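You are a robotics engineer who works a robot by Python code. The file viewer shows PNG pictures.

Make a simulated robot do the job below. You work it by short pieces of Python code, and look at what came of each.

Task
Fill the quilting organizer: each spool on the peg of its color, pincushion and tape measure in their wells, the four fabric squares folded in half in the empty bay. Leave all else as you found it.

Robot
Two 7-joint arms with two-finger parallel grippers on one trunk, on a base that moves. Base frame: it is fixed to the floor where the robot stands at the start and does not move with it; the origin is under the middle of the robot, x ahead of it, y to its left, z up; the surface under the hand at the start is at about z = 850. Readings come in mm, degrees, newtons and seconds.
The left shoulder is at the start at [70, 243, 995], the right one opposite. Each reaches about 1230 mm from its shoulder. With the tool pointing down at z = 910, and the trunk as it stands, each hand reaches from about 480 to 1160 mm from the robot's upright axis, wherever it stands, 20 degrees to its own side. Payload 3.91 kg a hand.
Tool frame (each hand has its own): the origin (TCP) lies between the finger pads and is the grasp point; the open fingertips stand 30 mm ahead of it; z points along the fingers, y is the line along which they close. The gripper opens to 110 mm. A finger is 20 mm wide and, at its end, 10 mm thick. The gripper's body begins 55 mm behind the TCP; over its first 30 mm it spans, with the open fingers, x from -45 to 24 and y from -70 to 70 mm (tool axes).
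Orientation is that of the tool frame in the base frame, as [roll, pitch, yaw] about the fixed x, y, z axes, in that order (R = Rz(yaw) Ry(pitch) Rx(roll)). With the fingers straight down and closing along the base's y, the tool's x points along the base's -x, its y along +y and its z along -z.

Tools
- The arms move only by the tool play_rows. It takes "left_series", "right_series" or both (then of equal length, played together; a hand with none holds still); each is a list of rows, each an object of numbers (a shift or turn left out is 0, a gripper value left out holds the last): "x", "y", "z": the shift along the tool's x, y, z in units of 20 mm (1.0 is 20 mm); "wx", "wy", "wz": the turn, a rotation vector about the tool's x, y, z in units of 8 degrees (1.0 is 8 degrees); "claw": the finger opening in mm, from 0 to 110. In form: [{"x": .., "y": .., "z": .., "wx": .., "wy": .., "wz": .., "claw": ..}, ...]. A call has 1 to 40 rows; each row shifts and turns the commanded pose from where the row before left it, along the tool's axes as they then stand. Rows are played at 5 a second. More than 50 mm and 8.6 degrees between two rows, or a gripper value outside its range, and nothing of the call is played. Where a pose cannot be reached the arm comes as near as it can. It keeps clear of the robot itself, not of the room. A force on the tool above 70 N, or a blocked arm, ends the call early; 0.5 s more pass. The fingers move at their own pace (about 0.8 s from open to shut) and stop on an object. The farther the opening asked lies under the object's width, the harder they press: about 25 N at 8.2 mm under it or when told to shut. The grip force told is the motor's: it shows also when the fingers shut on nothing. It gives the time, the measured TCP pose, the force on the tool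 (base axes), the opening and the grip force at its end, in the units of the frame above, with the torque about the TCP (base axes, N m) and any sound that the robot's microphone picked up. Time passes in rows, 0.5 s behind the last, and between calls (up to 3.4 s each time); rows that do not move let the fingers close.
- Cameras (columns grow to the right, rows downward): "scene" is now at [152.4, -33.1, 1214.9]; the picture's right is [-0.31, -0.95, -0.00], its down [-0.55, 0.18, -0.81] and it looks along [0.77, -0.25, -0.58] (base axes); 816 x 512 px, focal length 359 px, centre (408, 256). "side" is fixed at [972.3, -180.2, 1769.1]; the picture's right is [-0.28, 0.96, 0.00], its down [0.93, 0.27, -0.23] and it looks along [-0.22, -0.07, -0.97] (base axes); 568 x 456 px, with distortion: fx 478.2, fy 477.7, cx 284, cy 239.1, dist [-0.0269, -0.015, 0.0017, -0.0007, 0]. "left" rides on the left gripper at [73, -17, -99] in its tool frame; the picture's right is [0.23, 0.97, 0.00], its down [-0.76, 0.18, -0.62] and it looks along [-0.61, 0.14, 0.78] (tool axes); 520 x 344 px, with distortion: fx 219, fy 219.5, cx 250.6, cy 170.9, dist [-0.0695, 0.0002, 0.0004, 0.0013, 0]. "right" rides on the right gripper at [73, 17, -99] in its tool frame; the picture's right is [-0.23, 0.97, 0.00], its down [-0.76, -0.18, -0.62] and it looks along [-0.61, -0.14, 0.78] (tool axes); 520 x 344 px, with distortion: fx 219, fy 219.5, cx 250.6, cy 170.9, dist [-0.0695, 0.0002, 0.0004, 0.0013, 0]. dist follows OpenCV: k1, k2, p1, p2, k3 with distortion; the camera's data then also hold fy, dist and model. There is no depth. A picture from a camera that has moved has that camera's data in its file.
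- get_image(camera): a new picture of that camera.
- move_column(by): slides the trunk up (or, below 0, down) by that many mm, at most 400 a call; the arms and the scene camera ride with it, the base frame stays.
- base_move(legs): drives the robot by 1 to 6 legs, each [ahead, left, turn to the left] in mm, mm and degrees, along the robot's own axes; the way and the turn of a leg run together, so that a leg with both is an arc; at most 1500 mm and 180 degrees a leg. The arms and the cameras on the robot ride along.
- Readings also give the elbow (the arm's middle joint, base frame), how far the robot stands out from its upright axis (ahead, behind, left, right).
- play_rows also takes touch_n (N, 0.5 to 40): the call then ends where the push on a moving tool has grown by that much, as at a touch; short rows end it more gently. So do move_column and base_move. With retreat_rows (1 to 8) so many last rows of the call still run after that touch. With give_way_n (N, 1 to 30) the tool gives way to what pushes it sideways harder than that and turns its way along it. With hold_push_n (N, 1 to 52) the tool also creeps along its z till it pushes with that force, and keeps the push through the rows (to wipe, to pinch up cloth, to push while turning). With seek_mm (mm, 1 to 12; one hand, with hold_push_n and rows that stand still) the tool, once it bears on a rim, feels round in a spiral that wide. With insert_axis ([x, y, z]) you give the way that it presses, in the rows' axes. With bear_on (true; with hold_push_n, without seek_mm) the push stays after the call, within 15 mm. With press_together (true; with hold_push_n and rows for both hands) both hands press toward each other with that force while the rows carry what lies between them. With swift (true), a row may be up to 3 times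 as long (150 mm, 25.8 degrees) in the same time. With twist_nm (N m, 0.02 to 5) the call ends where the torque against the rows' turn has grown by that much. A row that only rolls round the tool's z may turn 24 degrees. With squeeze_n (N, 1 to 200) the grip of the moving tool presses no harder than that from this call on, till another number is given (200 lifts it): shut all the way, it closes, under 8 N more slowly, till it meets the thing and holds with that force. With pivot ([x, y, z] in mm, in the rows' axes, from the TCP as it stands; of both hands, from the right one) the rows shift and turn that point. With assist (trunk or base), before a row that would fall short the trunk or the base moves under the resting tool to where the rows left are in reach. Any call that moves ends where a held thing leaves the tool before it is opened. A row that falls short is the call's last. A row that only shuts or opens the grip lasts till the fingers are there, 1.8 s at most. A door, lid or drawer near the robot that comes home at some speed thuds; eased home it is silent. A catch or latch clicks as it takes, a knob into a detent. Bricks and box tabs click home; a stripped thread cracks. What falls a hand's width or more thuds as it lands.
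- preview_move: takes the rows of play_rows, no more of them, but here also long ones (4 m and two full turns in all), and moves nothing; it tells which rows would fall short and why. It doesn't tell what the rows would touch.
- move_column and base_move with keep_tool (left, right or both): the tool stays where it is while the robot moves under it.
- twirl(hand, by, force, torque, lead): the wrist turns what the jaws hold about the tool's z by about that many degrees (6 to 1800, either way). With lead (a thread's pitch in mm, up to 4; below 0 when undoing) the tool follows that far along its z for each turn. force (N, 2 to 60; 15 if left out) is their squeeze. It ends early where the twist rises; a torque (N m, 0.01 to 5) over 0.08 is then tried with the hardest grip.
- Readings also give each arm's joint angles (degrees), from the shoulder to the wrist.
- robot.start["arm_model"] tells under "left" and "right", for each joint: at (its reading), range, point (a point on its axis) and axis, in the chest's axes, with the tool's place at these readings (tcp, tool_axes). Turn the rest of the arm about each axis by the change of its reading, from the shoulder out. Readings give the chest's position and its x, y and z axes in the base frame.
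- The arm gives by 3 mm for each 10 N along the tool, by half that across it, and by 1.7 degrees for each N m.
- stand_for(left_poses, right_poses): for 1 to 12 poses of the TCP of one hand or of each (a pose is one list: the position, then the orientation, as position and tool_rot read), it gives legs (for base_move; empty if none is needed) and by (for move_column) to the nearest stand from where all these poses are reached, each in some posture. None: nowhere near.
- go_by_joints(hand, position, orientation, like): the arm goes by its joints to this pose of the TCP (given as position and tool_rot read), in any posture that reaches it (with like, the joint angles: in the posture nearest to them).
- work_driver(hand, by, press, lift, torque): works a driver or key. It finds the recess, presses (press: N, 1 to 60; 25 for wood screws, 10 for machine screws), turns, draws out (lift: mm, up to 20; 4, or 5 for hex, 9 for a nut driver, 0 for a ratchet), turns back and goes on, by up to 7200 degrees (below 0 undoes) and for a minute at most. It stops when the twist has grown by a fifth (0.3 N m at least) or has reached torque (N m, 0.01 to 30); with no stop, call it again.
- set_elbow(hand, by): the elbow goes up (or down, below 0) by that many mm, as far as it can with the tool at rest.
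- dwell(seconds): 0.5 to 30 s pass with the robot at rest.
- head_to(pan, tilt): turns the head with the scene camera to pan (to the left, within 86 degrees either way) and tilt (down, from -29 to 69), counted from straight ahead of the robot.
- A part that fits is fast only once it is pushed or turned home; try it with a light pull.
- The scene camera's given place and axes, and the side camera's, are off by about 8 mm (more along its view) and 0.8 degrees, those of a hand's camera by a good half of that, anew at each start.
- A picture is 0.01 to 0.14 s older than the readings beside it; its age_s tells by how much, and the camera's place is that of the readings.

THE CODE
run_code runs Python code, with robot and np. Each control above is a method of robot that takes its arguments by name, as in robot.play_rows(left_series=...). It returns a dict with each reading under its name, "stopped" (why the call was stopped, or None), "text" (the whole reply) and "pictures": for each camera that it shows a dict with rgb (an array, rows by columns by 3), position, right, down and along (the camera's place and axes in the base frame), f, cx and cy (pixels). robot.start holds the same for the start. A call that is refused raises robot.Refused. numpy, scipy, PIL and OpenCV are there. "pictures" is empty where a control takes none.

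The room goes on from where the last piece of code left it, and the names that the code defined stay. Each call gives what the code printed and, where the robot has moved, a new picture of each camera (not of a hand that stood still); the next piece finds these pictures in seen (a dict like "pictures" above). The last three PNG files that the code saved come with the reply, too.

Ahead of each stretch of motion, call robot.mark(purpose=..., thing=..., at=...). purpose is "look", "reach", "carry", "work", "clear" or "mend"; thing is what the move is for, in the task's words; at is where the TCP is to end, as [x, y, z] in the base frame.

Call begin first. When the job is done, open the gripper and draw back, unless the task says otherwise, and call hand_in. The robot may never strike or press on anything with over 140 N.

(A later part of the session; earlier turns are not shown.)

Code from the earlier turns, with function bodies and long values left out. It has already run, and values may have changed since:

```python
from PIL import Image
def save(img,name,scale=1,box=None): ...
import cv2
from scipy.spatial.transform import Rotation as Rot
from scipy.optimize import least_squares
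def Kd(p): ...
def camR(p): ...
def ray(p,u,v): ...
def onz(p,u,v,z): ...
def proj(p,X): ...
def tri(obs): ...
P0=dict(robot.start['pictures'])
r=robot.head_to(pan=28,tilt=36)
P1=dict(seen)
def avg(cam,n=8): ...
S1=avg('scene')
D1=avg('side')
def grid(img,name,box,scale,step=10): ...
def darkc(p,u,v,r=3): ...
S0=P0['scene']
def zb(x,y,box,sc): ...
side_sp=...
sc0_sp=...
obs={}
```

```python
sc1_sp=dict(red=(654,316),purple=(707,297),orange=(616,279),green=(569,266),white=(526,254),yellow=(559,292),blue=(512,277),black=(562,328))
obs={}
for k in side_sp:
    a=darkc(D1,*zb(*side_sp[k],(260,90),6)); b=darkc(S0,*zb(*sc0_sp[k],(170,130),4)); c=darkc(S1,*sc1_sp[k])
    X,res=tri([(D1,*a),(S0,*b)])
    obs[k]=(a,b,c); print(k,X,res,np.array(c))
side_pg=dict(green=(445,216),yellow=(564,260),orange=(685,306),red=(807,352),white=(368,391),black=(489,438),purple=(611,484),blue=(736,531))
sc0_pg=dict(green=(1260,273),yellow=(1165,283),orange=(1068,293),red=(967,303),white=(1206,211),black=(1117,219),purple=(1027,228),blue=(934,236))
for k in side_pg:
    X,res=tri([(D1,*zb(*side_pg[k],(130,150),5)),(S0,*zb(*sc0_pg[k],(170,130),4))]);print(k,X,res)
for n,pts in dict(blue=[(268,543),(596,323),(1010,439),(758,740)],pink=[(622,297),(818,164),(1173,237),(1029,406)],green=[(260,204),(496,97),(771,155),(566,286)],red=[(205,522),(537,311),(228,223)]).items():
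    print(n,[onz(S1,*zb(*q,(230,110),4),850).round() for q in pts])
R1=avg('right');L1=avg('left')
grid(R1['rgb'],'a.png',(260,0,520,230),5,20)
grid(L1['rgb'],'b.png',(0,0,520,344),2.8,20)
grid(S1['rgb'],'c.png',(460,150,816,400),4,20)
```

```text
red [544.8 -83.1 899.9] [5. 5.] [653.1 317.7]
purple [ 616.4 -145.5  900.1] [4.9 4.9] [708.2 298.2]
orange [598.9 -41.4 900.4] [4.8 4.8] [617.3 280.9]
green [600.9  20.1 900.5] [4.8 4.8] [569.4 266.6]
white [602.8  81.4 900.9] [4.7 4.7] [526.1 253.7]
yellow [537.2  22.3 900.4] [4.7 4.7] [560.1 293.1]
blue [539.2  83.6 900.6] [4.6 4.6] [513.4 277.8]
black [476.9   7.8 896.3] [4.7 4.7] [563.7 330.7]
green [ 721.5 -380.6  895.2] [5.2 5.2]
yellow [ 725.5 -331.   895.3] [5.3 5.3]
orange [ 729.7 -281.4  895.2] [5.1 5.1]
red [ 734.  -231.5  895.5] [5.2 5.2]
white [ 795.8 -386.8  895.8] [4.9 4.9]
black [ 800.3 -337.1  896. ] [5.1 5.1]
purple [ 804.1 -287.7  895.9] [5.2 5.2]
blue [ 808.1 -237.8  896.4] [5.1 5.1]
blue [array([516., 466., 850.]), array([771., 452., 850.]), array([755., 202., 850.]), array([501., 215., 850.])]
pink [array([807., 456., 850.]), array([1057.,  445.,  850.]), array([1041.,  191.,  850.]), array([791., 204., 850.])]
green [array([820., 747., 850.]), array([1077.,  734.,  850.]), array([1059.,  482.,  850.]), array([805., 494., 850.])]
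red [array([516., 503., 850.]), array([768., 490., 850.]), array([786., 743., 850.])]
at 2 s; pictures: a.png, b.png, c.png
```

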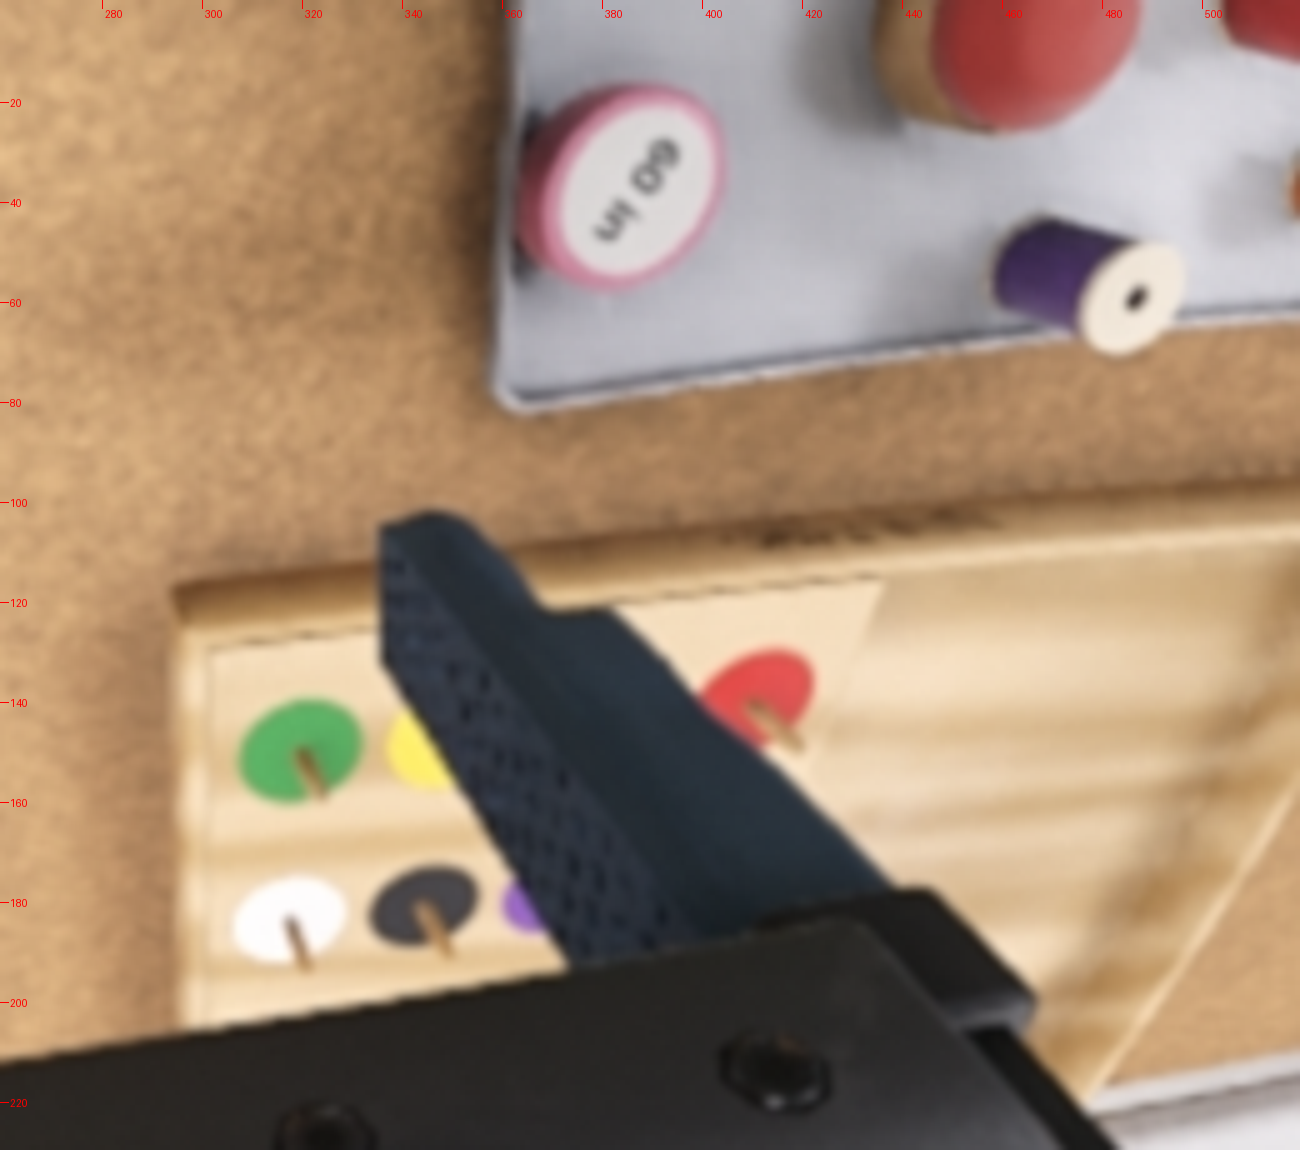

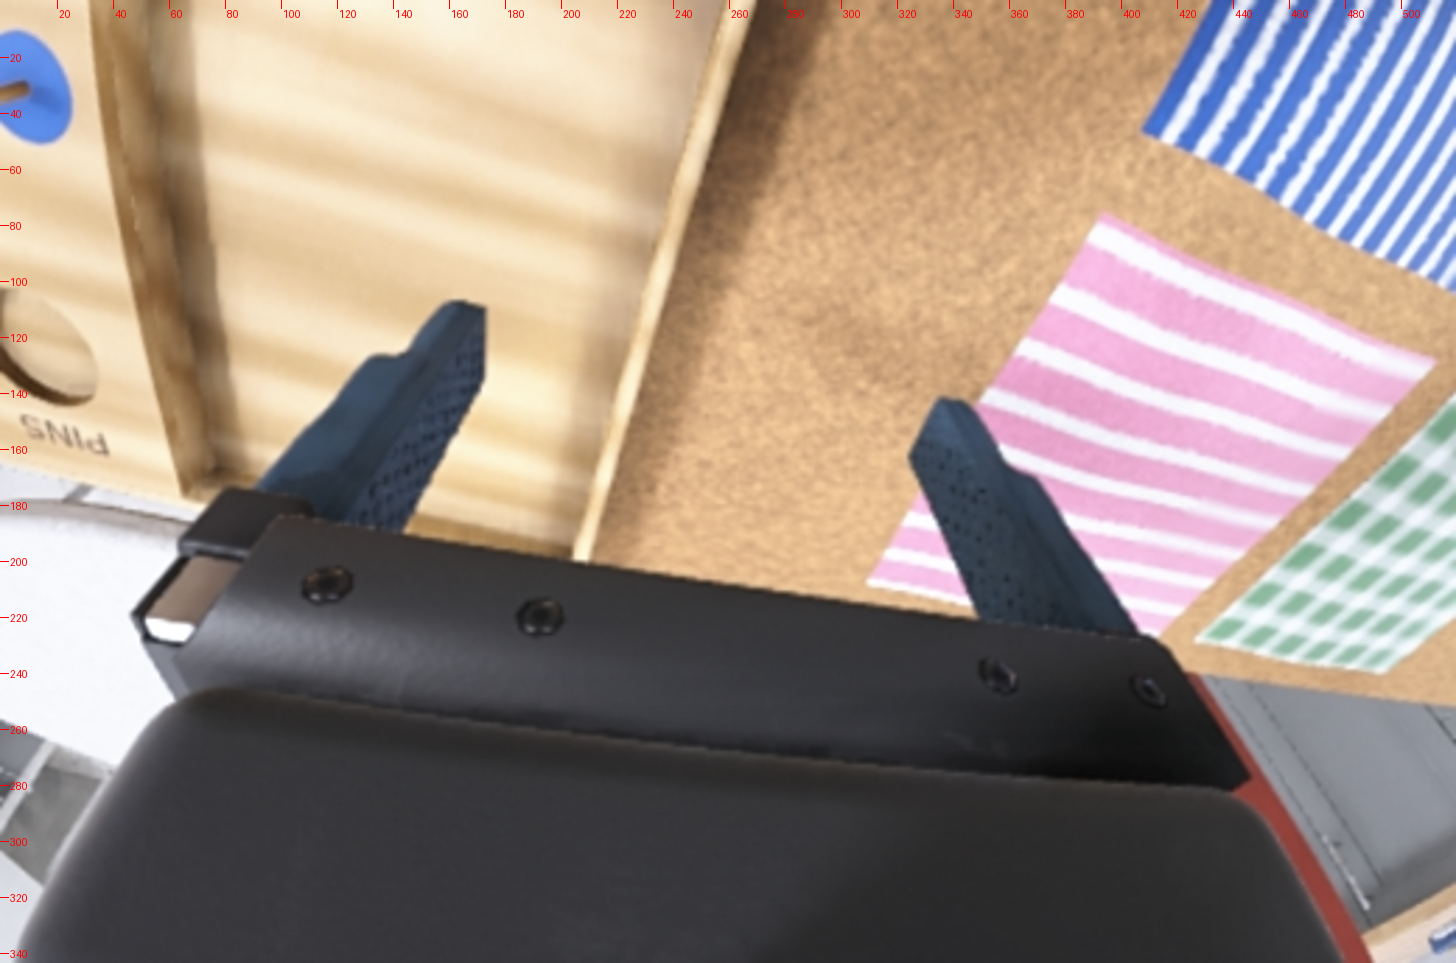

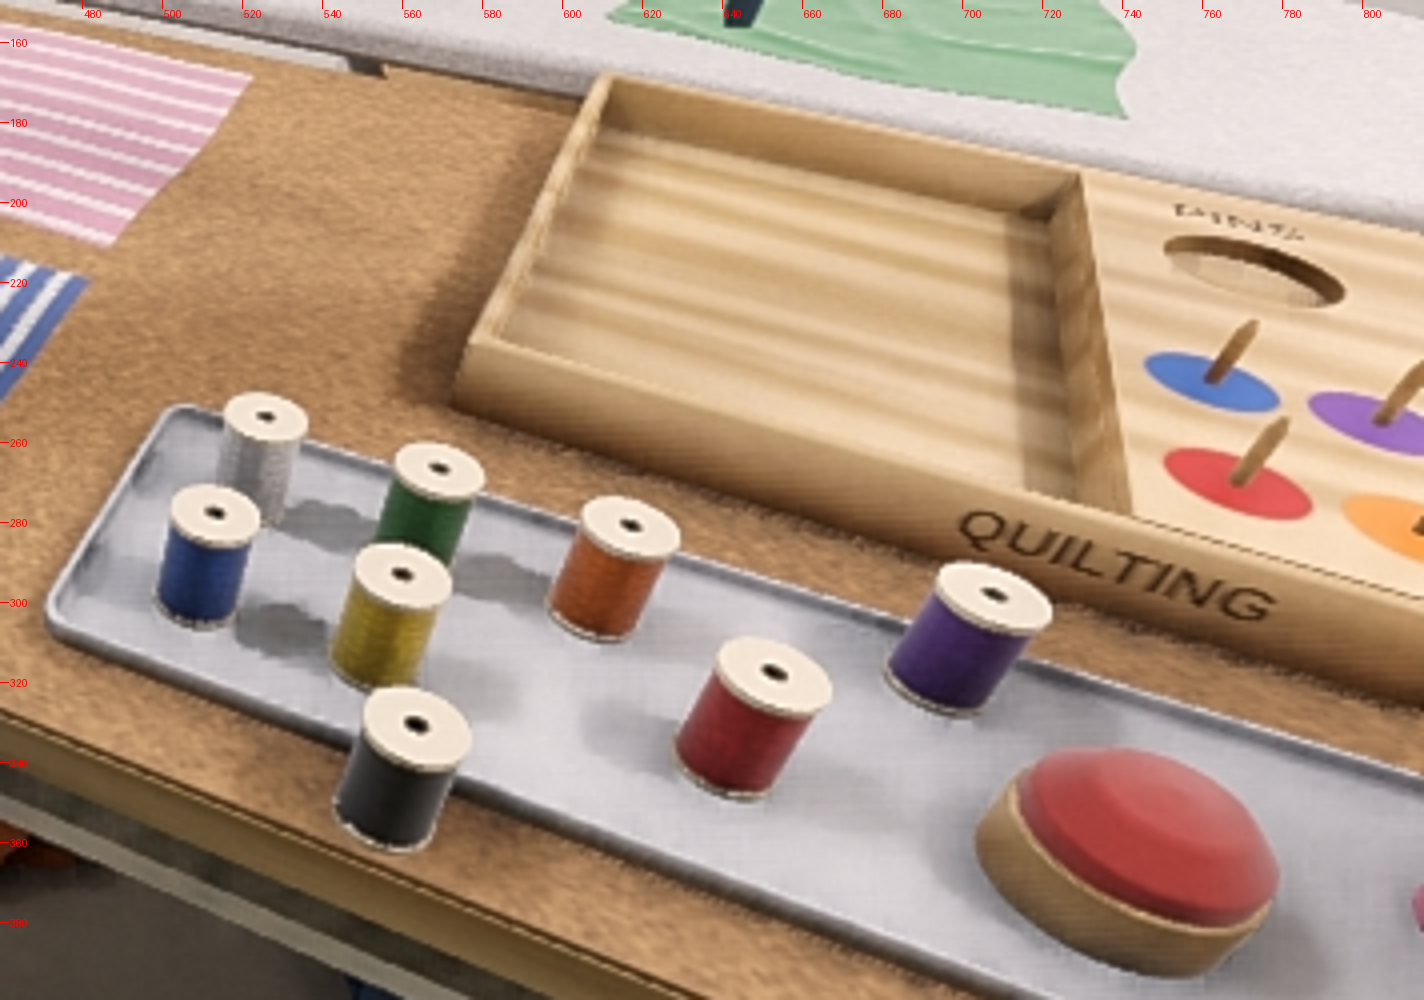

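```python
OB=[]  # (camname, pic, pointname, u, v, sigma)
def ob(cam,p,name,uv,s=0.4): OB.append((cam,p,name,float(uv[0]),float(uv[1]),s))
for k,(a,b,c) in obs.items():
    ob('side',D1,'sp_'+k,a,.25);ob('scene',S0,'sp_'+k,b,.25);ob('scene',S1,'sp_'+k,c,.25)
ob('right',R1,'sp_purple',zb(1136,298,(260,0),5),.3)
for k in side_pg:
    ob('side',D1,'pg_'+k,zb(*side_pg[k],(130,150),5),.3);ob('scene',S0,'pg_'+k,zb(*sc0_pg[k],(170,130),4),.4)
ob('scene',S1,'pg_blue',zb(1212,381,(460,150),4));ob('scene',S1,'pg_red',zb(1238,483,(460,150),4))
for k,q in dict(green=(301,750),white=(289,918),black=(424,905)).items(): ob('right',R1,'pg_'+k,zb(*q,(260,0),5))
ob('left',L1,'pg_blue',zb(21,89,(0,0),2.8),1)
ob('left',L1,'f_blue_fr',zb(1143,130,(0,0),2.8),.7);ob('scene',S1,'f_blue_fr',zb(1010,439,(230,110),4),.6)
ob('left',L1,'f_pink_nr',zb(1102,212,(0,0),2.8),.7);ob('scene',S1,'f_pink_nr',zb(1029,406,(230,110),4),.6)
ob('left',L1,'f_pink_fr',zb(866,583,(0,0),2.8),.7);ob('scene',S1,'f_pink_fr',zb(1173,237,(230,110),4),.6);ob('side',D1,'f_pink_fr',zb(1162,1094,(0,0),2.5),.7);ob('scene',S0,'f_pink_fr',zb(135,236,(170,130),4),.6)
ob('left',L1,'f_pink_nl',zb(1437,361,(0,0),2.8),.7);ob('scene',S1,'f_pink_nl',zb(622,297,(230,110),4),.6)
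ob('left',L1,'f_green_fr',zb(1194,640,(0,0),2.8),.7);ob('scene',S1,'f_green_fr',zb(771,155,(230,110),4),.6)
ob('left',L1,'f_green_fl',zb(1384,673,(0,0),2.8),.7);ob('scene',S1,'f_green_fl',zb(496,97,(230,110),4),.6)
ob('side',D1,'f_blue_nr',zb(1318,440,(0,0),2.5),.7);ob('scene',S1,'f_blue_nr',zb(758,740,(230,110),4),.6)
ob('side',D1,'deck_nl',zb(923,290,(130,150),5),.5);ob('right',R1,'deck_nl',zb(884,576,(260,0),5),.5);ob('scene',S1,'deck_nl',zb(1133,516,(460,150),4),.6);ob('scene',S0,'deck_nl',zb(921,354,(170,130),4),.6)
ob('side',D1,'deck_nr',zb(417,97,(130,150),5),.5);ob('right',R1,'deck_nr',zb(208,649,(260,0),5),.6)
ob('side',D1,'tape',zb(175,312,(260,90),6),.5);ob('right',R1,'tape',zb(630,187,(260,0),5),.6);ob('scene',S0,'tape',zb(1209,494,(170,130),4),.6)
def Rt(rot): return Rot.from_euler('xyz',rot,degrees=True).as_matrix()
CAMS=['scene','side','left','right']
CAL={c:np.zeros(6) for c in CAMS}
def cor(cam,p,cal=None):
    c=(cal or CAL)[cam]; R=camR(p); q=dict(p)
    q['position']=np.array(p['position'])+R@c[:3]
    R2=R@Rot.from_rotvec(np.radians(c[3:])).as_matrix()
    q['right'],q['down'],q['along']=R2.T; return q
def fproj(p,R,o,X):
    c=(X-o)@R; x=c[...,0]/c[...,2];y=c[...,1]/c[...,2]
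    d=p.get('dist',None)
    if d is not None:
        r2=x*x+y*y;k=1+d[0]*r2+d[1]*r2*r2+d[4]*r2**3
        x,y=x*k+2*d[2]*x*y+d[3]*(r2+2*x*x), y*k+d[2]*(r2+2*y*y)+2*d[3]*x*y
    return np.stack([p['f']*x+p['cx'],p.get('fy',p['f'])*y+p['cy']],-1)
FIX=[] # (cam,pic,X,u,v,sigma) known points
PRI=[] # (name,axis,value,sigma)
PT={}
def bundle(verbose=True):
    global CAL
    names=sorted({o[2] for o in OB})
    x0=np.concatenate([CAL[c] for c in CAMS]+[PT[n] if n in PT else tri([(cor(o[0],o[1]),o[3],o[4]) for o in OB if o[2]==n])[0] for n in names])
    idx={n:24+3*i for i,n in enumerate(names)}
    pics={}
    for o in OB+FIX: pics[id(o[1])]=(o[0],o[1],camR(o[1]),np.array(o[1]['position'],float))
    def f(x):
        dR={c:Rot.from_rotvec(np.radians(x[6*i+3:6*i+6])).as_matrix() for i,c in enumerate(CAMS)}
        po={k:(R@dR[c],o+R@x[6*CAMS.index(c):6*CAMS.index(c)+3]) for k,(c,p,R,o) in pics.items()}
        r=[]
        for c,p,n,u,v,s in OB: r+=list((fproj(p,*po[id(p)],x[idx[n]:idx[n]+3])-[u,v])/s)
        for c,p,X,u,v,s in FIX: r+=list((fproj(p,*po[id(p)],X)-[u,v])/s)
        for i,c in enumerate(CAMS):
            k=1 if i<2 else .55
            r+=list(x[6*i:6*i+6]/(k*np.array([5,5,8,.55,.55,.55])))
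        for n,a,val,s in PRI: r.append((x[idx[n]+a]-val)/s)
        return np.array(r)
    sol=least_squares(f,x0,loss='soft_l1',f_scale=2,x_scale='jac')
    x=sol.x
    CAL={c:x[6*i:6*i+6] for i,c in enumerate(CAMS)}
    for n in names: PT[n]=x[idx[n]:idx[n]+3]
    r=f(x)
    cov=np.linalg.inv(sol.jac.T@sol.jac); sd=np.sqrt(np.diag(cov))
    if verbose:
        for i,c in enumerate(CAMS): print(c,np.array2string(CAL[c],precision=2),np.array2string(sd[6*i:6*i+6],precision=2))
        for n in names: print(n,PT[n],sd[idx[n]:idx[n]+3])
        for i,o in enumerate(OB+FIX):
            if np.abs(r[2*i:2*i+2]).max()>2.2: print('res',o[0],o[2],r[2*i:2*i+2]*o[5])
        print('rms',np.sqrt(np.mean(r**2)))
bundle()
st=robot.start
for h,p,pts in [('right',R1,[zb(381,525,(260,0),5),zb(381,660,(260,0),5)]),('left',L1,[zb(486,308,(0,0),2.8),zb(485,380,(0,0),2.8),zb(938,398,(0,0),2.8),zb(909,458,(0,0),2.8)])]:
    T=np.array(r[h+'_position']);R=Rt(r[h+'_tool_rot'])
    for q in (p,cor(h,p)):
      for uv in pts:
        o=R.T@(q['position']-T); d=R.T@ray(q,*uv); print(h,o+d*(30-o[2])/d[2])
```

```text
scene [-3.36  0.86 -1.26 -0.41  0.37 -0.03] [1.05 2.51 1.74 0.13 0.14 0.09]
side [ 1.78  3.31 -0.99 -0.22  0.34  0.18] [3.81 4.26 3.42 0.27 0.22 0.17]
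left [ 0.31  0.43 -4.33 -0.03 -0.18  0.49] [2.03 2.07 3.43 0.23 0.22 0.2 ]
right [ 2.23  0.29  5.87 -0.08 -0.04 -0.05] [2.16 2.04 3.2  0.24 0.26 0.19]
deck_nl [ 697.6 -192.2  886.8] [2.7 1.7 3.5]
deck_nr [ 677.5 -404.1  886.8] [2.8 2.2 3.8]
f_blue_fr [745.1 196.9 849.7] [2.9 2.3 3.8]
f_blue_nr [496.6 212.  848.6] [2.3 1.9 4. ]
f_green_fl [1049.5  710.   852.2] [6.7 6.8 4.7]
f_green_fr [1039.8  469.5  849.7] [5.9 4.9 4.4]
f_pink_fr [1030.8  185.1  848.3] [4.1 2.9 3.8]
f_pink_nl [792.4 445.1 850.8] [3.7 3.7 4. ]
f_pink_nr [779.8 198.3 850.1] [3.1 2.4 3.8]
pg_black [ 801.3 -334.5  888.2] [3.2 2.1 3.5]
pg_blue [ 810.  -234.7  888.4] [3.1 2.  3.4]
pg_green [ 721.5 -377.6  888. ] [2.9 2.1 3.5]
pg_orange [ 730.7 -278.1  888. ] [2.9 1.9 3.5]
pg_purple [ 805.6 -284.9  888.1] [3.1 2.1 3.5]
pg_red [ 735.3 -228.1  888.1] [2.8 1.8 3.4]
pg_white [ 796.5 -384.5  888. ] [3.2 2.3 3.5]
pg_yellow [ 726.  -328.   888.1] [2.9 2.  3.5]
sp_black [479.2  14.6 889.9] [2.  1.2 3.6]
sp_blue [542.5  90.9 894. ] [2.1 1.4 3.5]
sp_green [603.9  26.3 893.9] [2.3 1.5 3.5]
sp_orange [601.3 -35.7 893.8] [2.3 1.4 3.4]
sp_purple [ 618.1 -140.7  893.6] [2.4 1.5 3.4]
sp_red [546.5 -77.5 893.7] [2.1 1.3 3.5]
sp_white [606.4  88.3 894.1] [2.3 1.6 3.5]
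sp_yellow [540.   29.  893.9] [2.1 1.3 3.5]
tape [ 573.7 -278.9  872.9] [2.4 1.7 3.6]
rms 0.34739566842732184
right [12.6 56.  30. ]
right [-6.4 56.  30. ]
right [10.3 55.8 30. ]
right [-8.1 55.8 30. ]
left [  9.8 -52.   30. ]
left [ -8.7 -51.9  30. ]
left [11.3 55.5 30. ]
left [-7.2 56.3 30. ]
left [ 10.7 -53.4  30. ]
left [ -8.3 -53.4  30. ]
left [11.1 57.3 30. ]
left [-7.8 57.9 30. ]
at 2 s; pictures: none, as the robot has not moved
```

```python
LAST=r
def pose(h,rd=None):
    rd=rd or LAST
    return np.array(rd[h+'_position'],float),Rt(rd[h+'_tool_rot'])
def Rdown(yaw):  # yaw 0: camera toward the robot; -90: camera to the left
    return Rot.from_euler('z',yaw,degrees=True).as_matrix()@np.diag([-1.,1,-1])
def rows_from(P,Rs,claws,p0,R0):
    rows=[];p,R=p0,R0
    for q,Q,c in zip(P,Rs,claws):
        d=R.T@(q-p)/20; w=np.degrees(Rot.from_matrix(R.T@Q).as_rotvec())/8
        row=dict(x=d[0],y=d[1],z=d[2],wx=w[0],wy=w[1],wz=w[2]); row={k:float(v) for k,v in row.items()}
        if c is not None: row['claw']=float(np.clip(c,0,110))
        rows.append(row);p,R=q,Q
    return rows
def blend(W,rad=40):
    W=[np.array(w,float) for w in W]; out=[W[0]]
    for i in range(1,len(W)-1):
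        a,b,c=W[i-1],W[i],W[i+1]; la,lc=np.linalg.norm(b-a),np.linalg.norm(c-b)
        if la<1e-6 or lc<1e-6: continue
        rr=rad[i-1] if hasattr(rad,'__len__') else rad
        p=b+(a-b)/la*min(rr,la*.5);q=b+(c-b)/lc*min(rr,lc*.5)
        for t in np.linspace(0,1,15): out.append((1-t)**2*p+2*t*(1-t)*b+t*t*q)
    out.append(W[-1]); out=np.array(out)
    s=np.r_[0,np.cumsum(np.linalg.norm(np.diff(out,axis=0),axis=1)+1e-9)]
    return out,s
def prof(n,ramp=3):
    v=np.array([min(1,(i+.7)/ramp,(n-i-.3)/ramp) for i in range(n)]);return np.cumsum(v)/v.sum()
def plan(h,W,R1=None,claw=None,step=40,n=None,rad=40,start=None,rspan=(0,1),cspan=(0,.7),ramp=3):
    p0,R0=start or pose(h)
    R1=R0 if R1 is None else R1
    pts,s=blend([p0]+list(W),rad); rv=Rot.from_matrix(R0.T@R1).as_rotvec(); ang=np.degrees(np.linalg.norm(rv))
    if n is None:
        n=1
        while True:
            m=np.diff(np.r_[0,prof(n,ramp)]).max()
            if m*s[-1]<=step and m*ang/(rspan[1]-rspan[0])<=8: break
            n+=1
    t=prof(n,ramp)
    P=np.stack([np.interp(t*s[-1],s,pts[:,i]) for i in range(3)],1)
    tr=np.clip((t-rspan[0])/(rspan[1]-rspan[0]),0,1)
    Rs=[R0@Rot.from_rotvec(rv*x).as_matrix() for x in tr]
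    cl=[None]*n
    if claw is not None:
        k=int(np.argmax(t>=cspan[0])); cl=[None]*k+[claw]*(n-k)
    return rows_from(P,Rs,cl,p0,R0)
def show(rd,hs=('left','right')):
    print('t',rd['time'],'stopped',rd['stopped'])
    for h in hs: print(h,rd[h+'_position'],rd[h+'_tool_rot'],'F',rd[h+'_wrist_force'],'w',rd[h+'_width'],'gf',rd[h+'_gripper_force'],'j',rd[h+'_joint angles'])
    known=('time','left_','right_','trunk travel','robot x','stands out','chest','head pan')
    for l in rd['text'].split('\n'):
        if l.strip() and not l.startswith(known): print('  >',l)
def play(left=None,right=None,**kw):
    global LAST
    a={}
    if left is not None: a['left_series']=left
    if right is not None: a['right_series']=right
    LAST=robot.play_rows(**a,**kw)
    show(LAST,[h for h,x in(('left',left),('right',right)) if x is not None]); return LAST
def longrows(h,poses):
    p0,R0=pose(h); return rows_from([np.array(p,float) for p,_ in poses],[R for _,R in poses],[None]*len(poses),p0,R0)
for yaw in (-60,-95):
    R=Rdown(yaw); seq=[]
    for k in ['green','white','black','blue']:
        a=PT['sp_'+k];b=PT['pg_'+k]
        seq+=[([a[0],a[1],1000],R),([a[0],a[1],900],R),([a[0],a[1],1000],R),([b[0],b[1],1000],R),([b[0],b[1],930],R),([b[0],b[1],1000],R)]
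    L=[([630,440,1050],Rdown(-93))]*len(seq)
    pv=robot.preview_move(right_series=longrows('right',seq),left_series=longrows('left',L)); print(pv['text'])
```

```text
Traceback (most recent call last):
  File "code7", line 68, in <module>
    pv=robot.preview_move(right_series=longrows('right',seq),left_series=longrows('left',L)); print(pv['text'])
Refused: row 19 goes too far
at 2 s; pictures: scene, side
```

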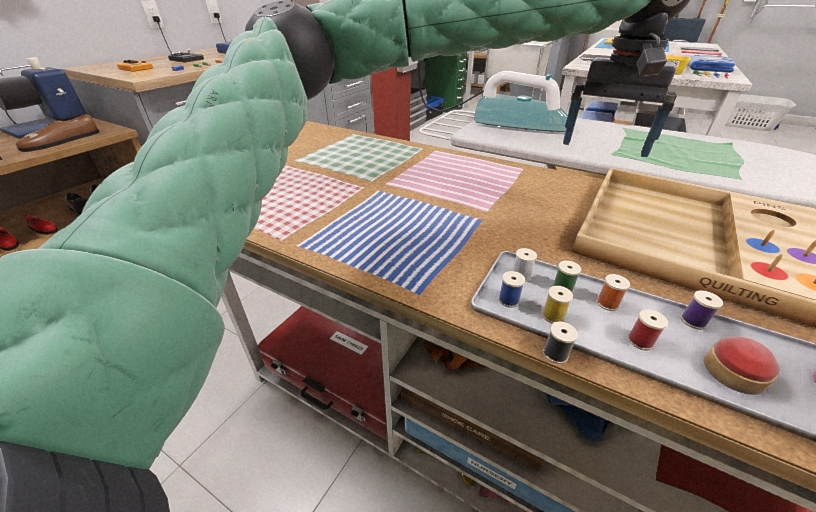

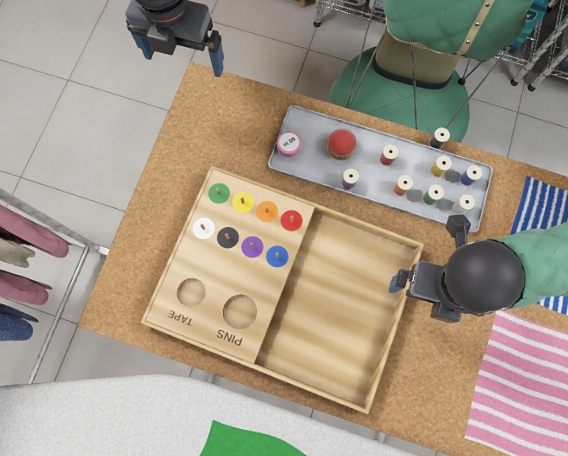

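```python
for yaw in (-55,-95):
  for ks in (['green','white'],['black','blue']):
    R=Rdown(yaw); seq=[]
    for k in ks:
        a=PT['sp_'+k];b=PT['pg_'+k]
        seq+=[([a[0],a[1],1000],R),([a[0],a[1],900],R),([a[0],a[1],1000],R),([b[0],b[1],1000],R),([b[0],b[1],930],R),([b[0],b[1],1000],R)]
    L=[([630,440,1050],Rdown(-93))]*len(seq)
    pv=robot.preview_move(right_series=longrows('right',seq),left_series=longrows('left',L)); print(pv['text'])
print(pv.keys())
```

```text
every row is in reach
every row is in reach
every row is in reach
every row is in reach
dict_keys(['stopped', 'text', 'every row is in reach', 'pictures'])
at 2 s; pictures: scene, side
```

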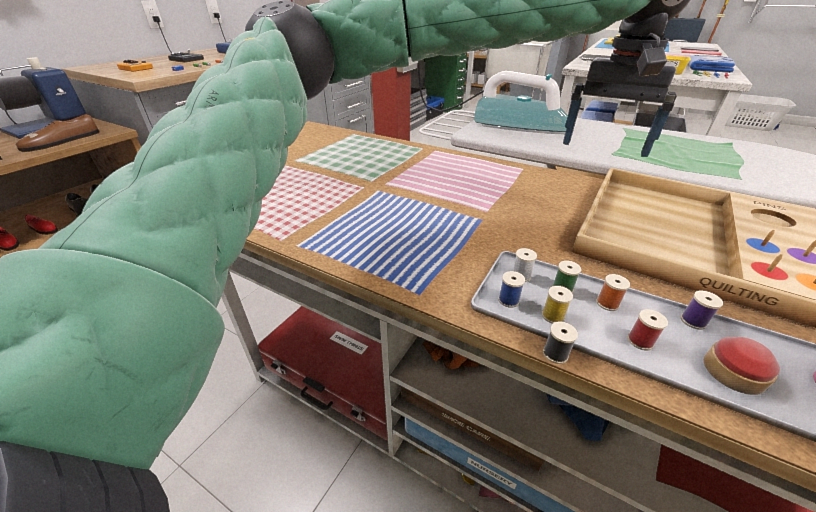

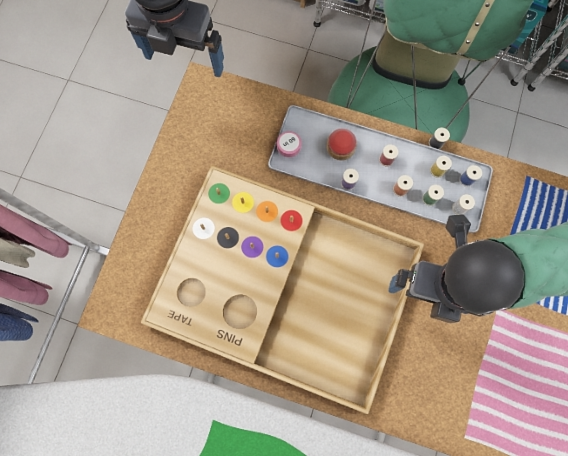

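```python
RY=Rdown(-60)
g=PT['sp_green']
robot.mark(purpose='reach',thing='green spool',at=[g[0],g[1],960])
Rr=plan('right',[[g[0],g[1]-40,1010],[g[0],g[1],960]],RY,claw=56,step=40,rad=50,cspan=(.4,1))
Ll=plan('left',[[640,450,1050]],Rdown(-93),n=len(Rr))
print(len(Rr))
play(Ll,Rr)
```

```text
16
t 5.8 stopped None
left [638.3, 451.8, 1049.6] [180.0, 0.3, 87.0] F [-0.2, 0.0, 0.1] w 110.0 gf 0.0 j [106.6, 71.2, -80.9, 111.7, 104.7, -110.4, -49.5]
right [602.9, 27.6, 960.6] [-179.8, 0.0, 120.2] F [0.0, -0.1, -0.2] w 55.8 gf 0.0 j [135.5, 21.7, -121.5, 116.7, -54.6, 64.7, -45.2]
  > left joints allow a turn about the tool's z of: [120.0, -220.0]
  > right joints allow a turn about the tool's z of: [240.0, -140.0]
at 6 s; pictures: scene, right, left, side
```

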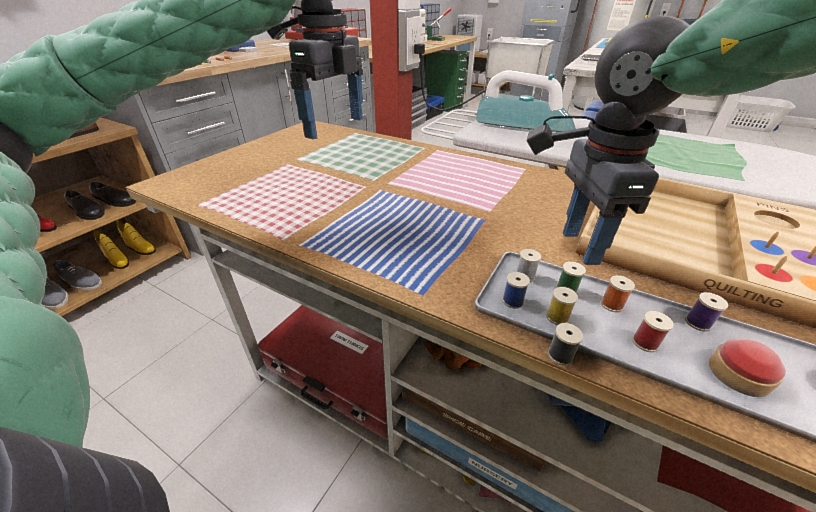

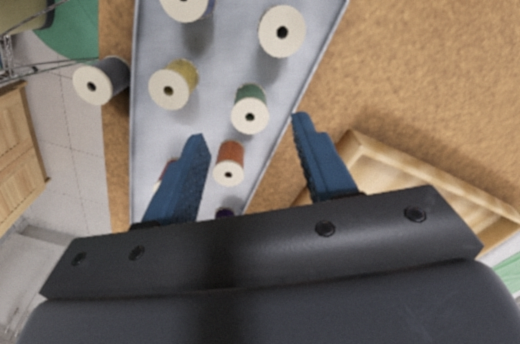

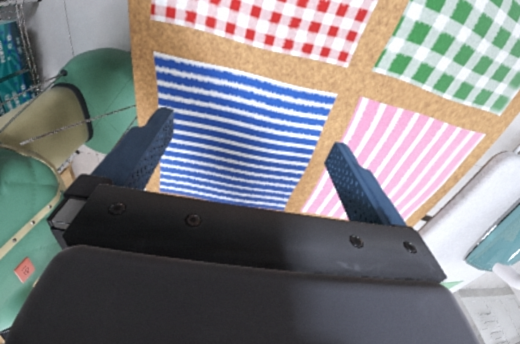

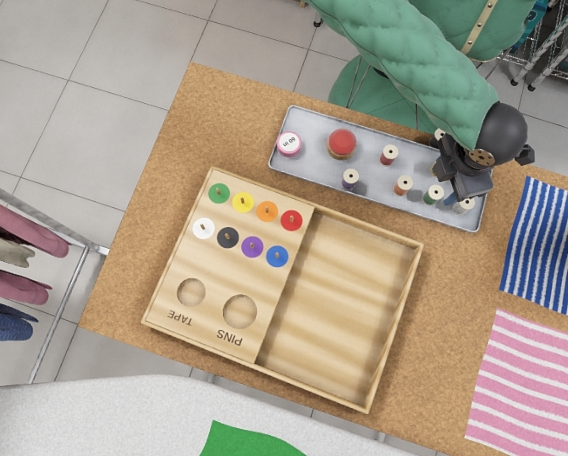

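```python
x=robot.get_image(camera='right'); print(x.keys()); print(x['text'])
R2=avg('right');L2=avg('left');S2=avg('scene');D2=avg('side')
print(R2['position'],seen['right']['position'])
for k in ['green','white','yellow','orange','black']:
    c=proj(cor('right',R2),PT['sp_'+k]); c2=darkc(R2,*c,r=6);c2=darkc(R2,*c2,r=6 if k!='orange' else 4); print(k,c,np.array(c2))
grid(R2['rgb'],'a.png',(60,0,380,230),4.5,20)
grid(L2['rgb'],'b.png',(100,0,520,260),3.5,20)
grid(S2['rgb'],'c.png',(190,0,680,300),3,20)
```

```text
dict_keys(['stopped', 'text', 'taken', 'pictures'])
taken
[ 581.    99.1 1059.3] [ 581.    99.1 1059.3]
green [249.6 114.8] [249.5 116.5]
white [281.9  29.4] [281.7  31.8]
yellow [167.7  88.5] [168.  90.]
orange [228.  172.8] [227.9 174.3]
black [90.1 84.3] [91.2 86. ]
at 6 s; pictures: a.png, b.png, c.png
```

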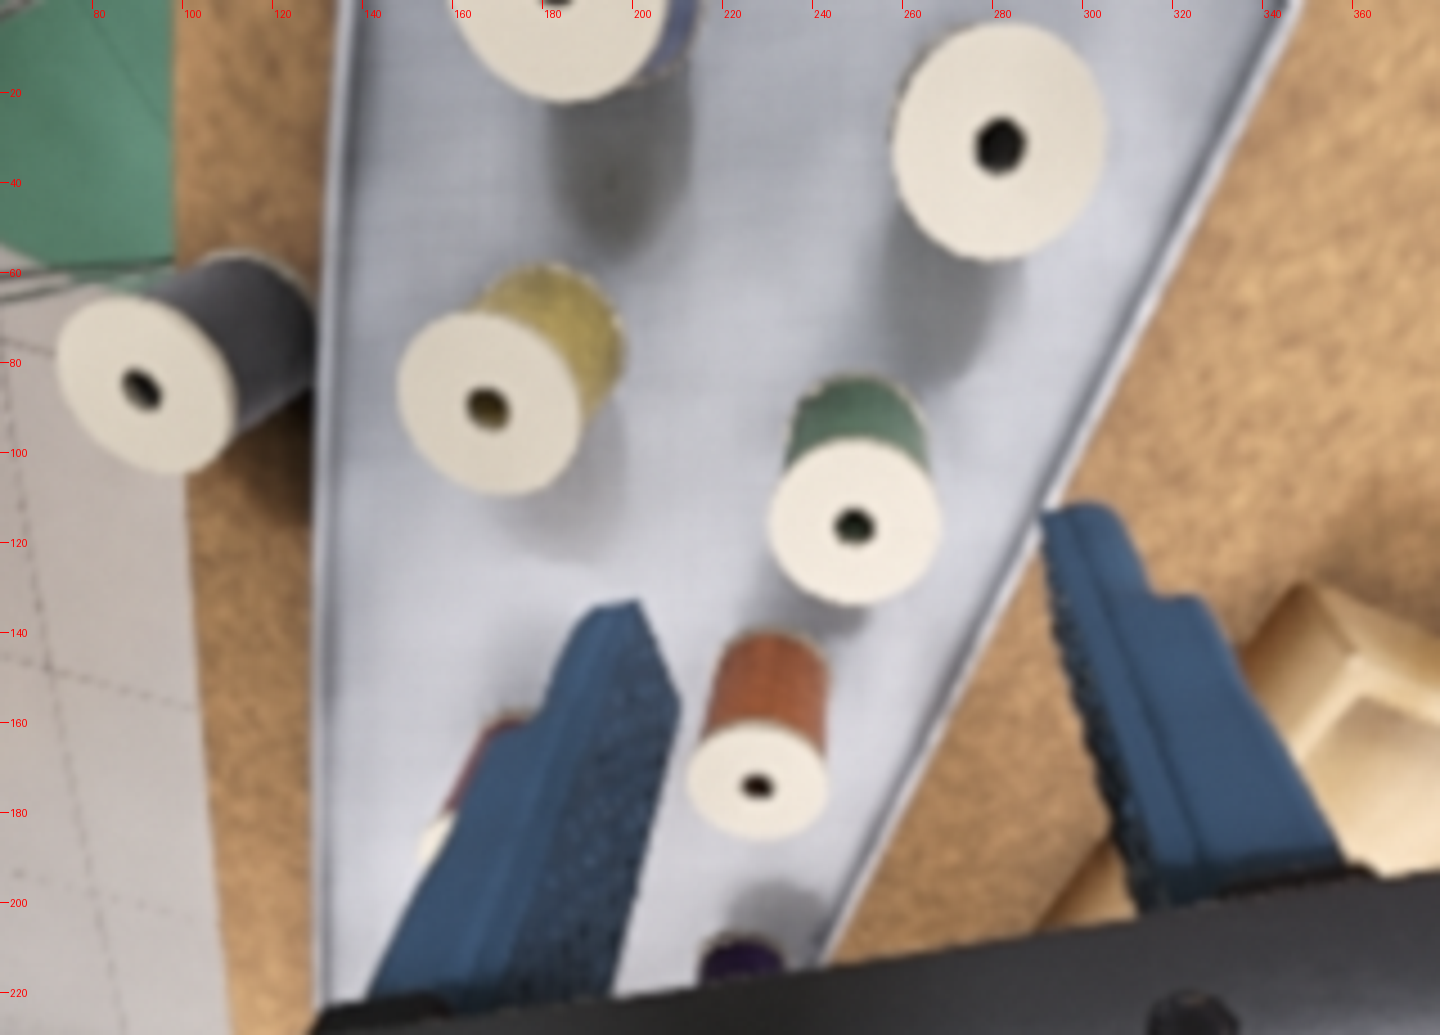

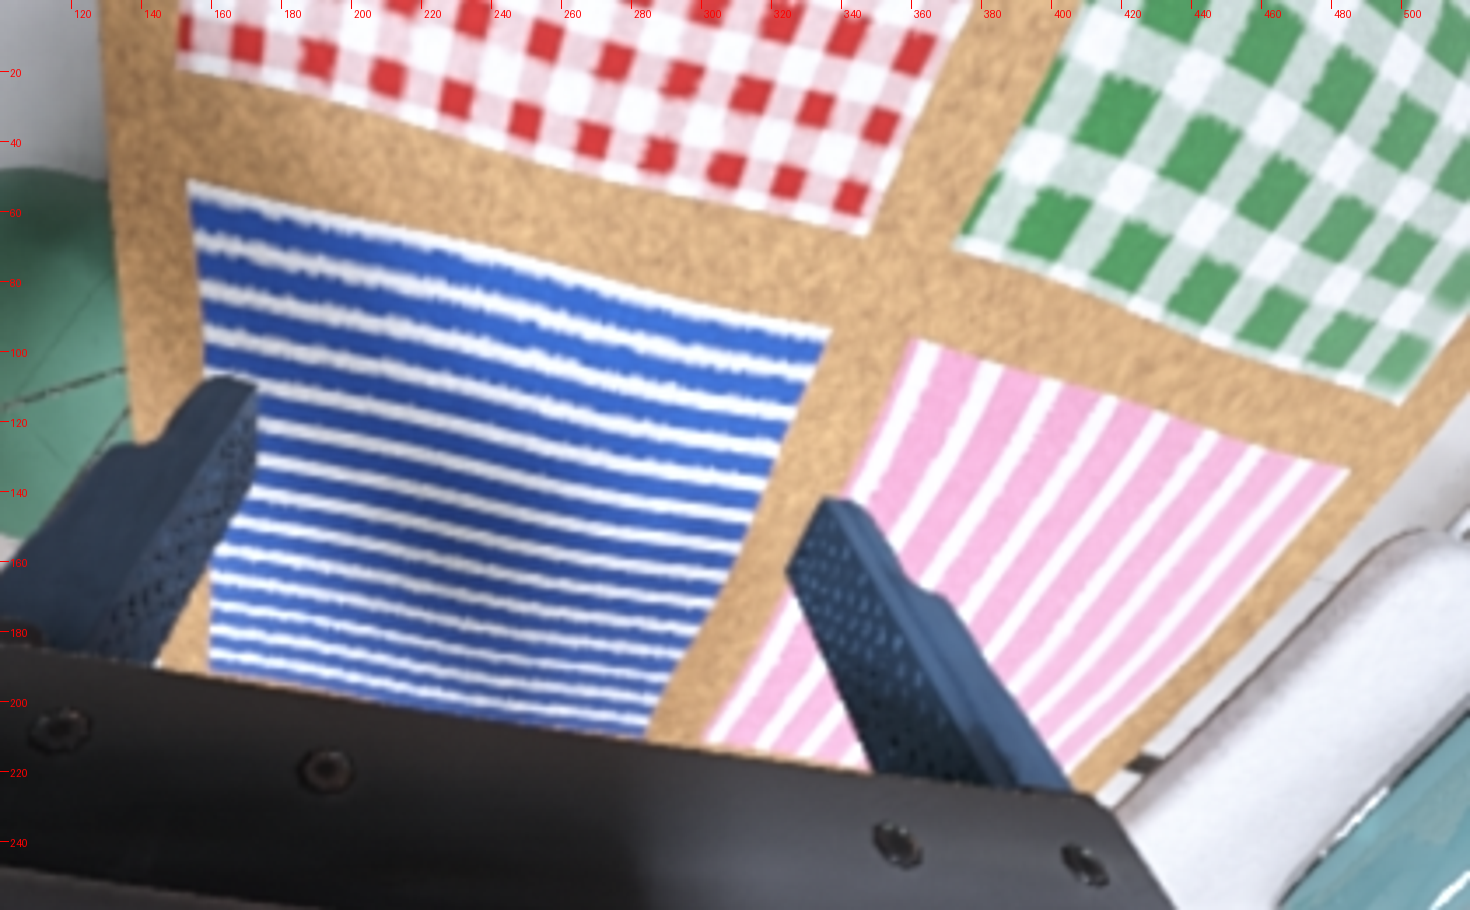

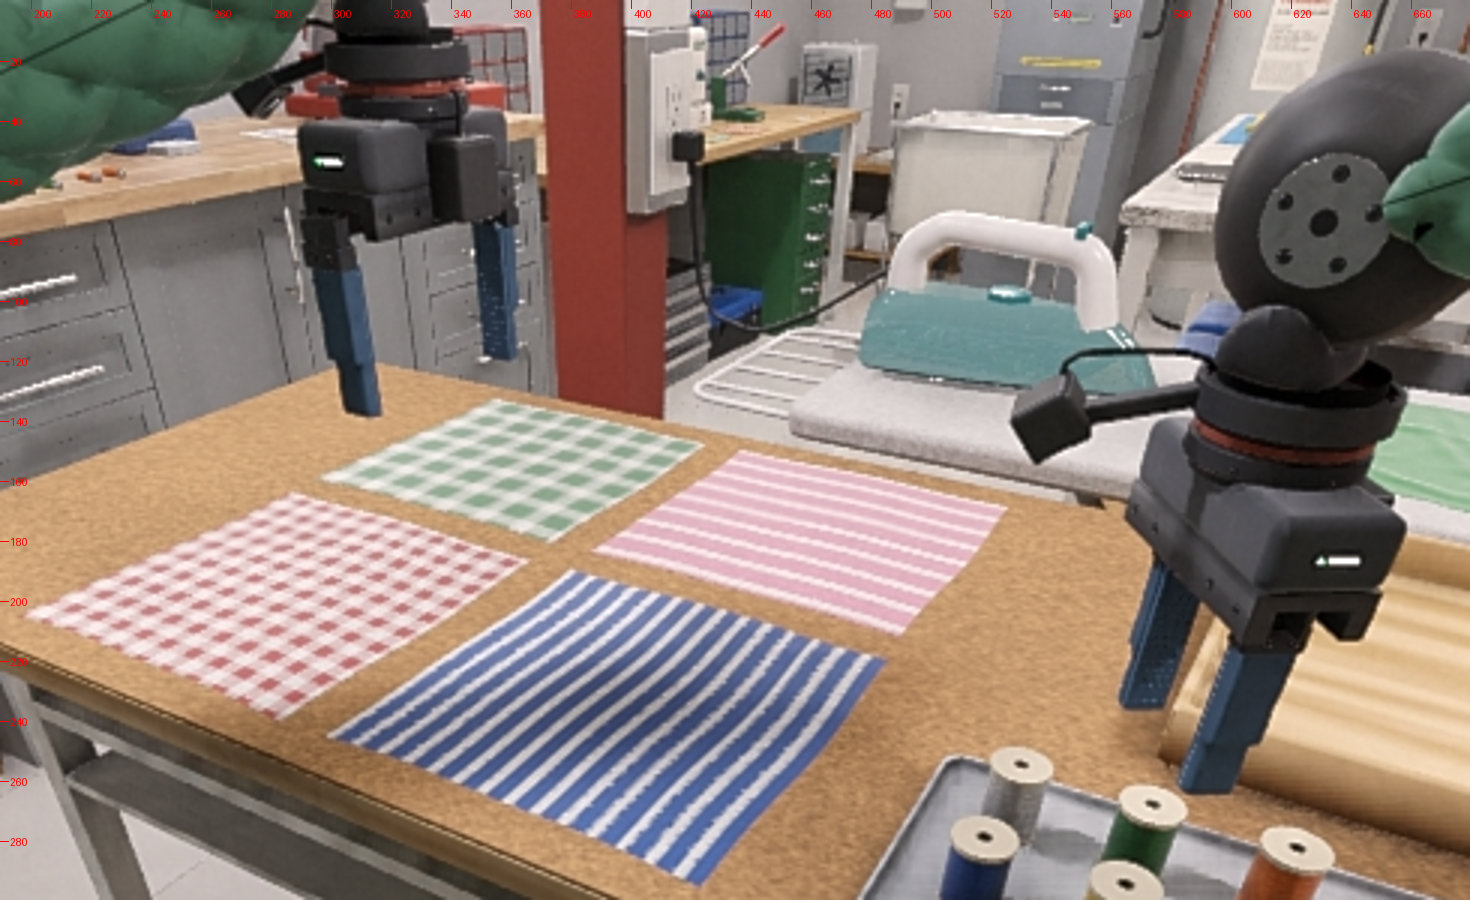

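```python
RD2=LAST
for k in ['green','white','yellow','orange','black']:
    c=proj(cor('right',R2),PT['sp_'+k]); c2=darkc(R2,*c,r=8 if k=='white' else 6);c2=darkc(R2,*c2,r=8 if k=='white' else 6); ob('right',R2,'sp_'+k,c2,.3)
for n,q in dict(f_blue_nl=(187,179),f_blue_fl=(833,329),f_pink_nl=(912,337),f_pink_fl=(1352,468),f_pink_nr=(703,741),f_red_nr=(176,68),f_red_fr=(867,236),f_green_nr=(952,249),f_green_fr=(1400,405)).items(): ob('left',L2,n,zb(*q,(100,0),3.5),.6)
for n,q in dict(f_blue_nl=(328,736),f_blue_fl=(574,571),f_blue_fr=(887,661),f_blue_nr=(700,885),f_pink_nl=(593,551),f_pink_fl=(740,451),f_pink_nr=(902,634),f_pink_fr=(1008,508),f_red_nr=(278,720),f_red_fr=(529,561),f_green_nr=(551,543),f_green_fr=(704,444),f_green_fl=(497,399)).items(): ob('scene',S2,n,zb(*q,(190,0),3),.6)
for k in side_sp:
    c=proj(cor('scene',S2),PT['sp_'+k]); ob('scene',S2,'sp_'+k,darkc(S2,*c),.3)
def fixtip(h,p,rd,loc,uv,s=.7):
    T,R=pose(h,rd); FIX.append((h,p,T+R@np.array(loc,float),uv[0],uv[1],s))
FIX.clear()
fixtip('right',R1,r,(9.5,55,30),zb(381,525,(260,0),5));fixtip('right',R1,r,(-9.5,55,30),zb(381,660,(260,0),5))
for loc,q in [((9.5,27.9,30),(1040,512)),((9.5,-27.9,30),(638,599)),((-9.5,-27.9,30),(683,702))]: fixtip('right',R2,RD2,loc,zb(*q,(60,0),4.5))
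for loc,q in [((9.5,-55,30),(486,308)),((-9.5,-55,30),(485,380)),((9.5,55,30),(938,398)),((-9.5,55,30),(909,458))]: fixtip('left',L1,r,loc,zb(*q,(0,0),2.8))
bundle()
```

```text
scene [-2.37  0.18 -1.08 -0.49  0.45  0.08] [0.76 1.05 0.38 0.09 0.07 0.03]
side [-0.59  2.28  0.37 -0.22  0.38  0.33] [3.43 3.62 1.6  0.22 0.2  0.09]
left [-1.53  1.01 -2.8  -0.03 -0.38  0.66] [0.46 0.48 0.6  0.15 0.11 0.11]
right [ 2.59  1.26  7.02  0.23 -0.27 -0.02] [0.43 0.47 0.62 0.15 0.11 0.08]
deck_nl [ 697.3 -194.1  886.3] [0.8 0.6 0.9]
deck_nr [ 676.6 -405.4  886.9] [1.  0.8 1.8]
f_blue_fl [762.3 442.7 846.6] [1.2 0.9 1.8]
f_blue_fr [747.7 195.3 847.9] [0.8 0.8 1.2]
f_blue_nl [510.9 458.7 848.5] [0.8 0.8 1.2]
f_blue_nr [497.6 210.3 848.7] [1.2 0.8 1.4]
f_green_fl [1055.8  710.1  849.5] [3.3 3.4 2.1]
f_green_fr [1043.5  467.2  848.2] [1.4 1.  1.4]
f_green_nr [794.5 481.4 848.1] [1.3 0.8 1.9]
f_pink_fl [1046.1  432.1  846.8] [2.9 1.  2.2]
f_pink_fr [1031.6  182.   847.7] [1.3 0.9 1.3]
f_pink_nl [796.  445.6 847.8] [0.8 0.8 1.2]
f_pink_nr [782.9 196.8 848.6] [0.7 0.7 1. ]
f_red_fr [760.1 479.4 848.1] [1.2 0.8 1.8]
f_red_nr [509.6 494.2 849.4] [0.8 0.8 1.2]
pg_black [ 800.3 -336.5  887.5] [0.8 0.6 1.1]
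pg_blue [ 809.6 -236.7  887.9] [0.7 0.6 0.9]
pg_green [ 720.5 -379.3  887.6] [0.8 0.6 1. ]
pg_orange [ 729.9 -280.   887.5] [0.8 0.6 1.1]
pg_purple [ 804.8 -287.   887.5] [0.8 0.7 1.2]
pg_red [ 734.8 -230.   887.7] [0.7 0.5 0.9]
pg_white [ 795.2 -386.4  887.3] [0.9 0.6 1.1]
pg_yellow [ 725.1 -329.9  887.5] [0.8 0.7 1.1]
sp_black [479.7  13.1 889.6] [0.4 0.3 0.6]
sp_blue [543.   89.3 893.8] [0.5 0.3 0.7]
sp_green [604.1  24.6 893.7] [0.3 0.3 0.7]
sp_orange [601.3 -37.5 893.7] [0.3 0.3 0.7]
sp_purple [ 618.1 -142.5  893.2] [0.5 0.4 0.7]
sp_red [546.6 -79.1 893.5] [0.5 0.3 0.7]
sp_white [606.8  86.5 893.9] [0.3 0.3 0.7]
sp_yellow [540.2  27.4 893.8] [0.4 0.3 0.6]
tape [ 573.4 -280.4  872.9] [0.7 0.7 1.1]
rms 0.46596607253829664
at 6 s; pictures: none, as the robot has not moved
```

```python
g=PT['sp_green']
ZG=896
robot.mark(purpose='reach',thing='green spool',at=[g[0],g[1],ZG])
play(right=plan('right',[[g[0],g[1],935],[g[0],g[1],ZG]],RY,step=20,rad=10))
print(g)
```

```text
t 7.4 stopped None
right [603.5, 23.5, 896.2] [179.8, 0.0, 119.7] F [-0.1, -0.1, 0.1] w 55.8 gf 0.1 j [132.8, 20.1, -125.5, 118.9, -59.5, 58.7, -42.3]
  > right joints allow a turn about the tool's z of: [240.0, -140.0]
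[604.1  24.6 893.7]
at 7 s; pictures: scene, right, side
```

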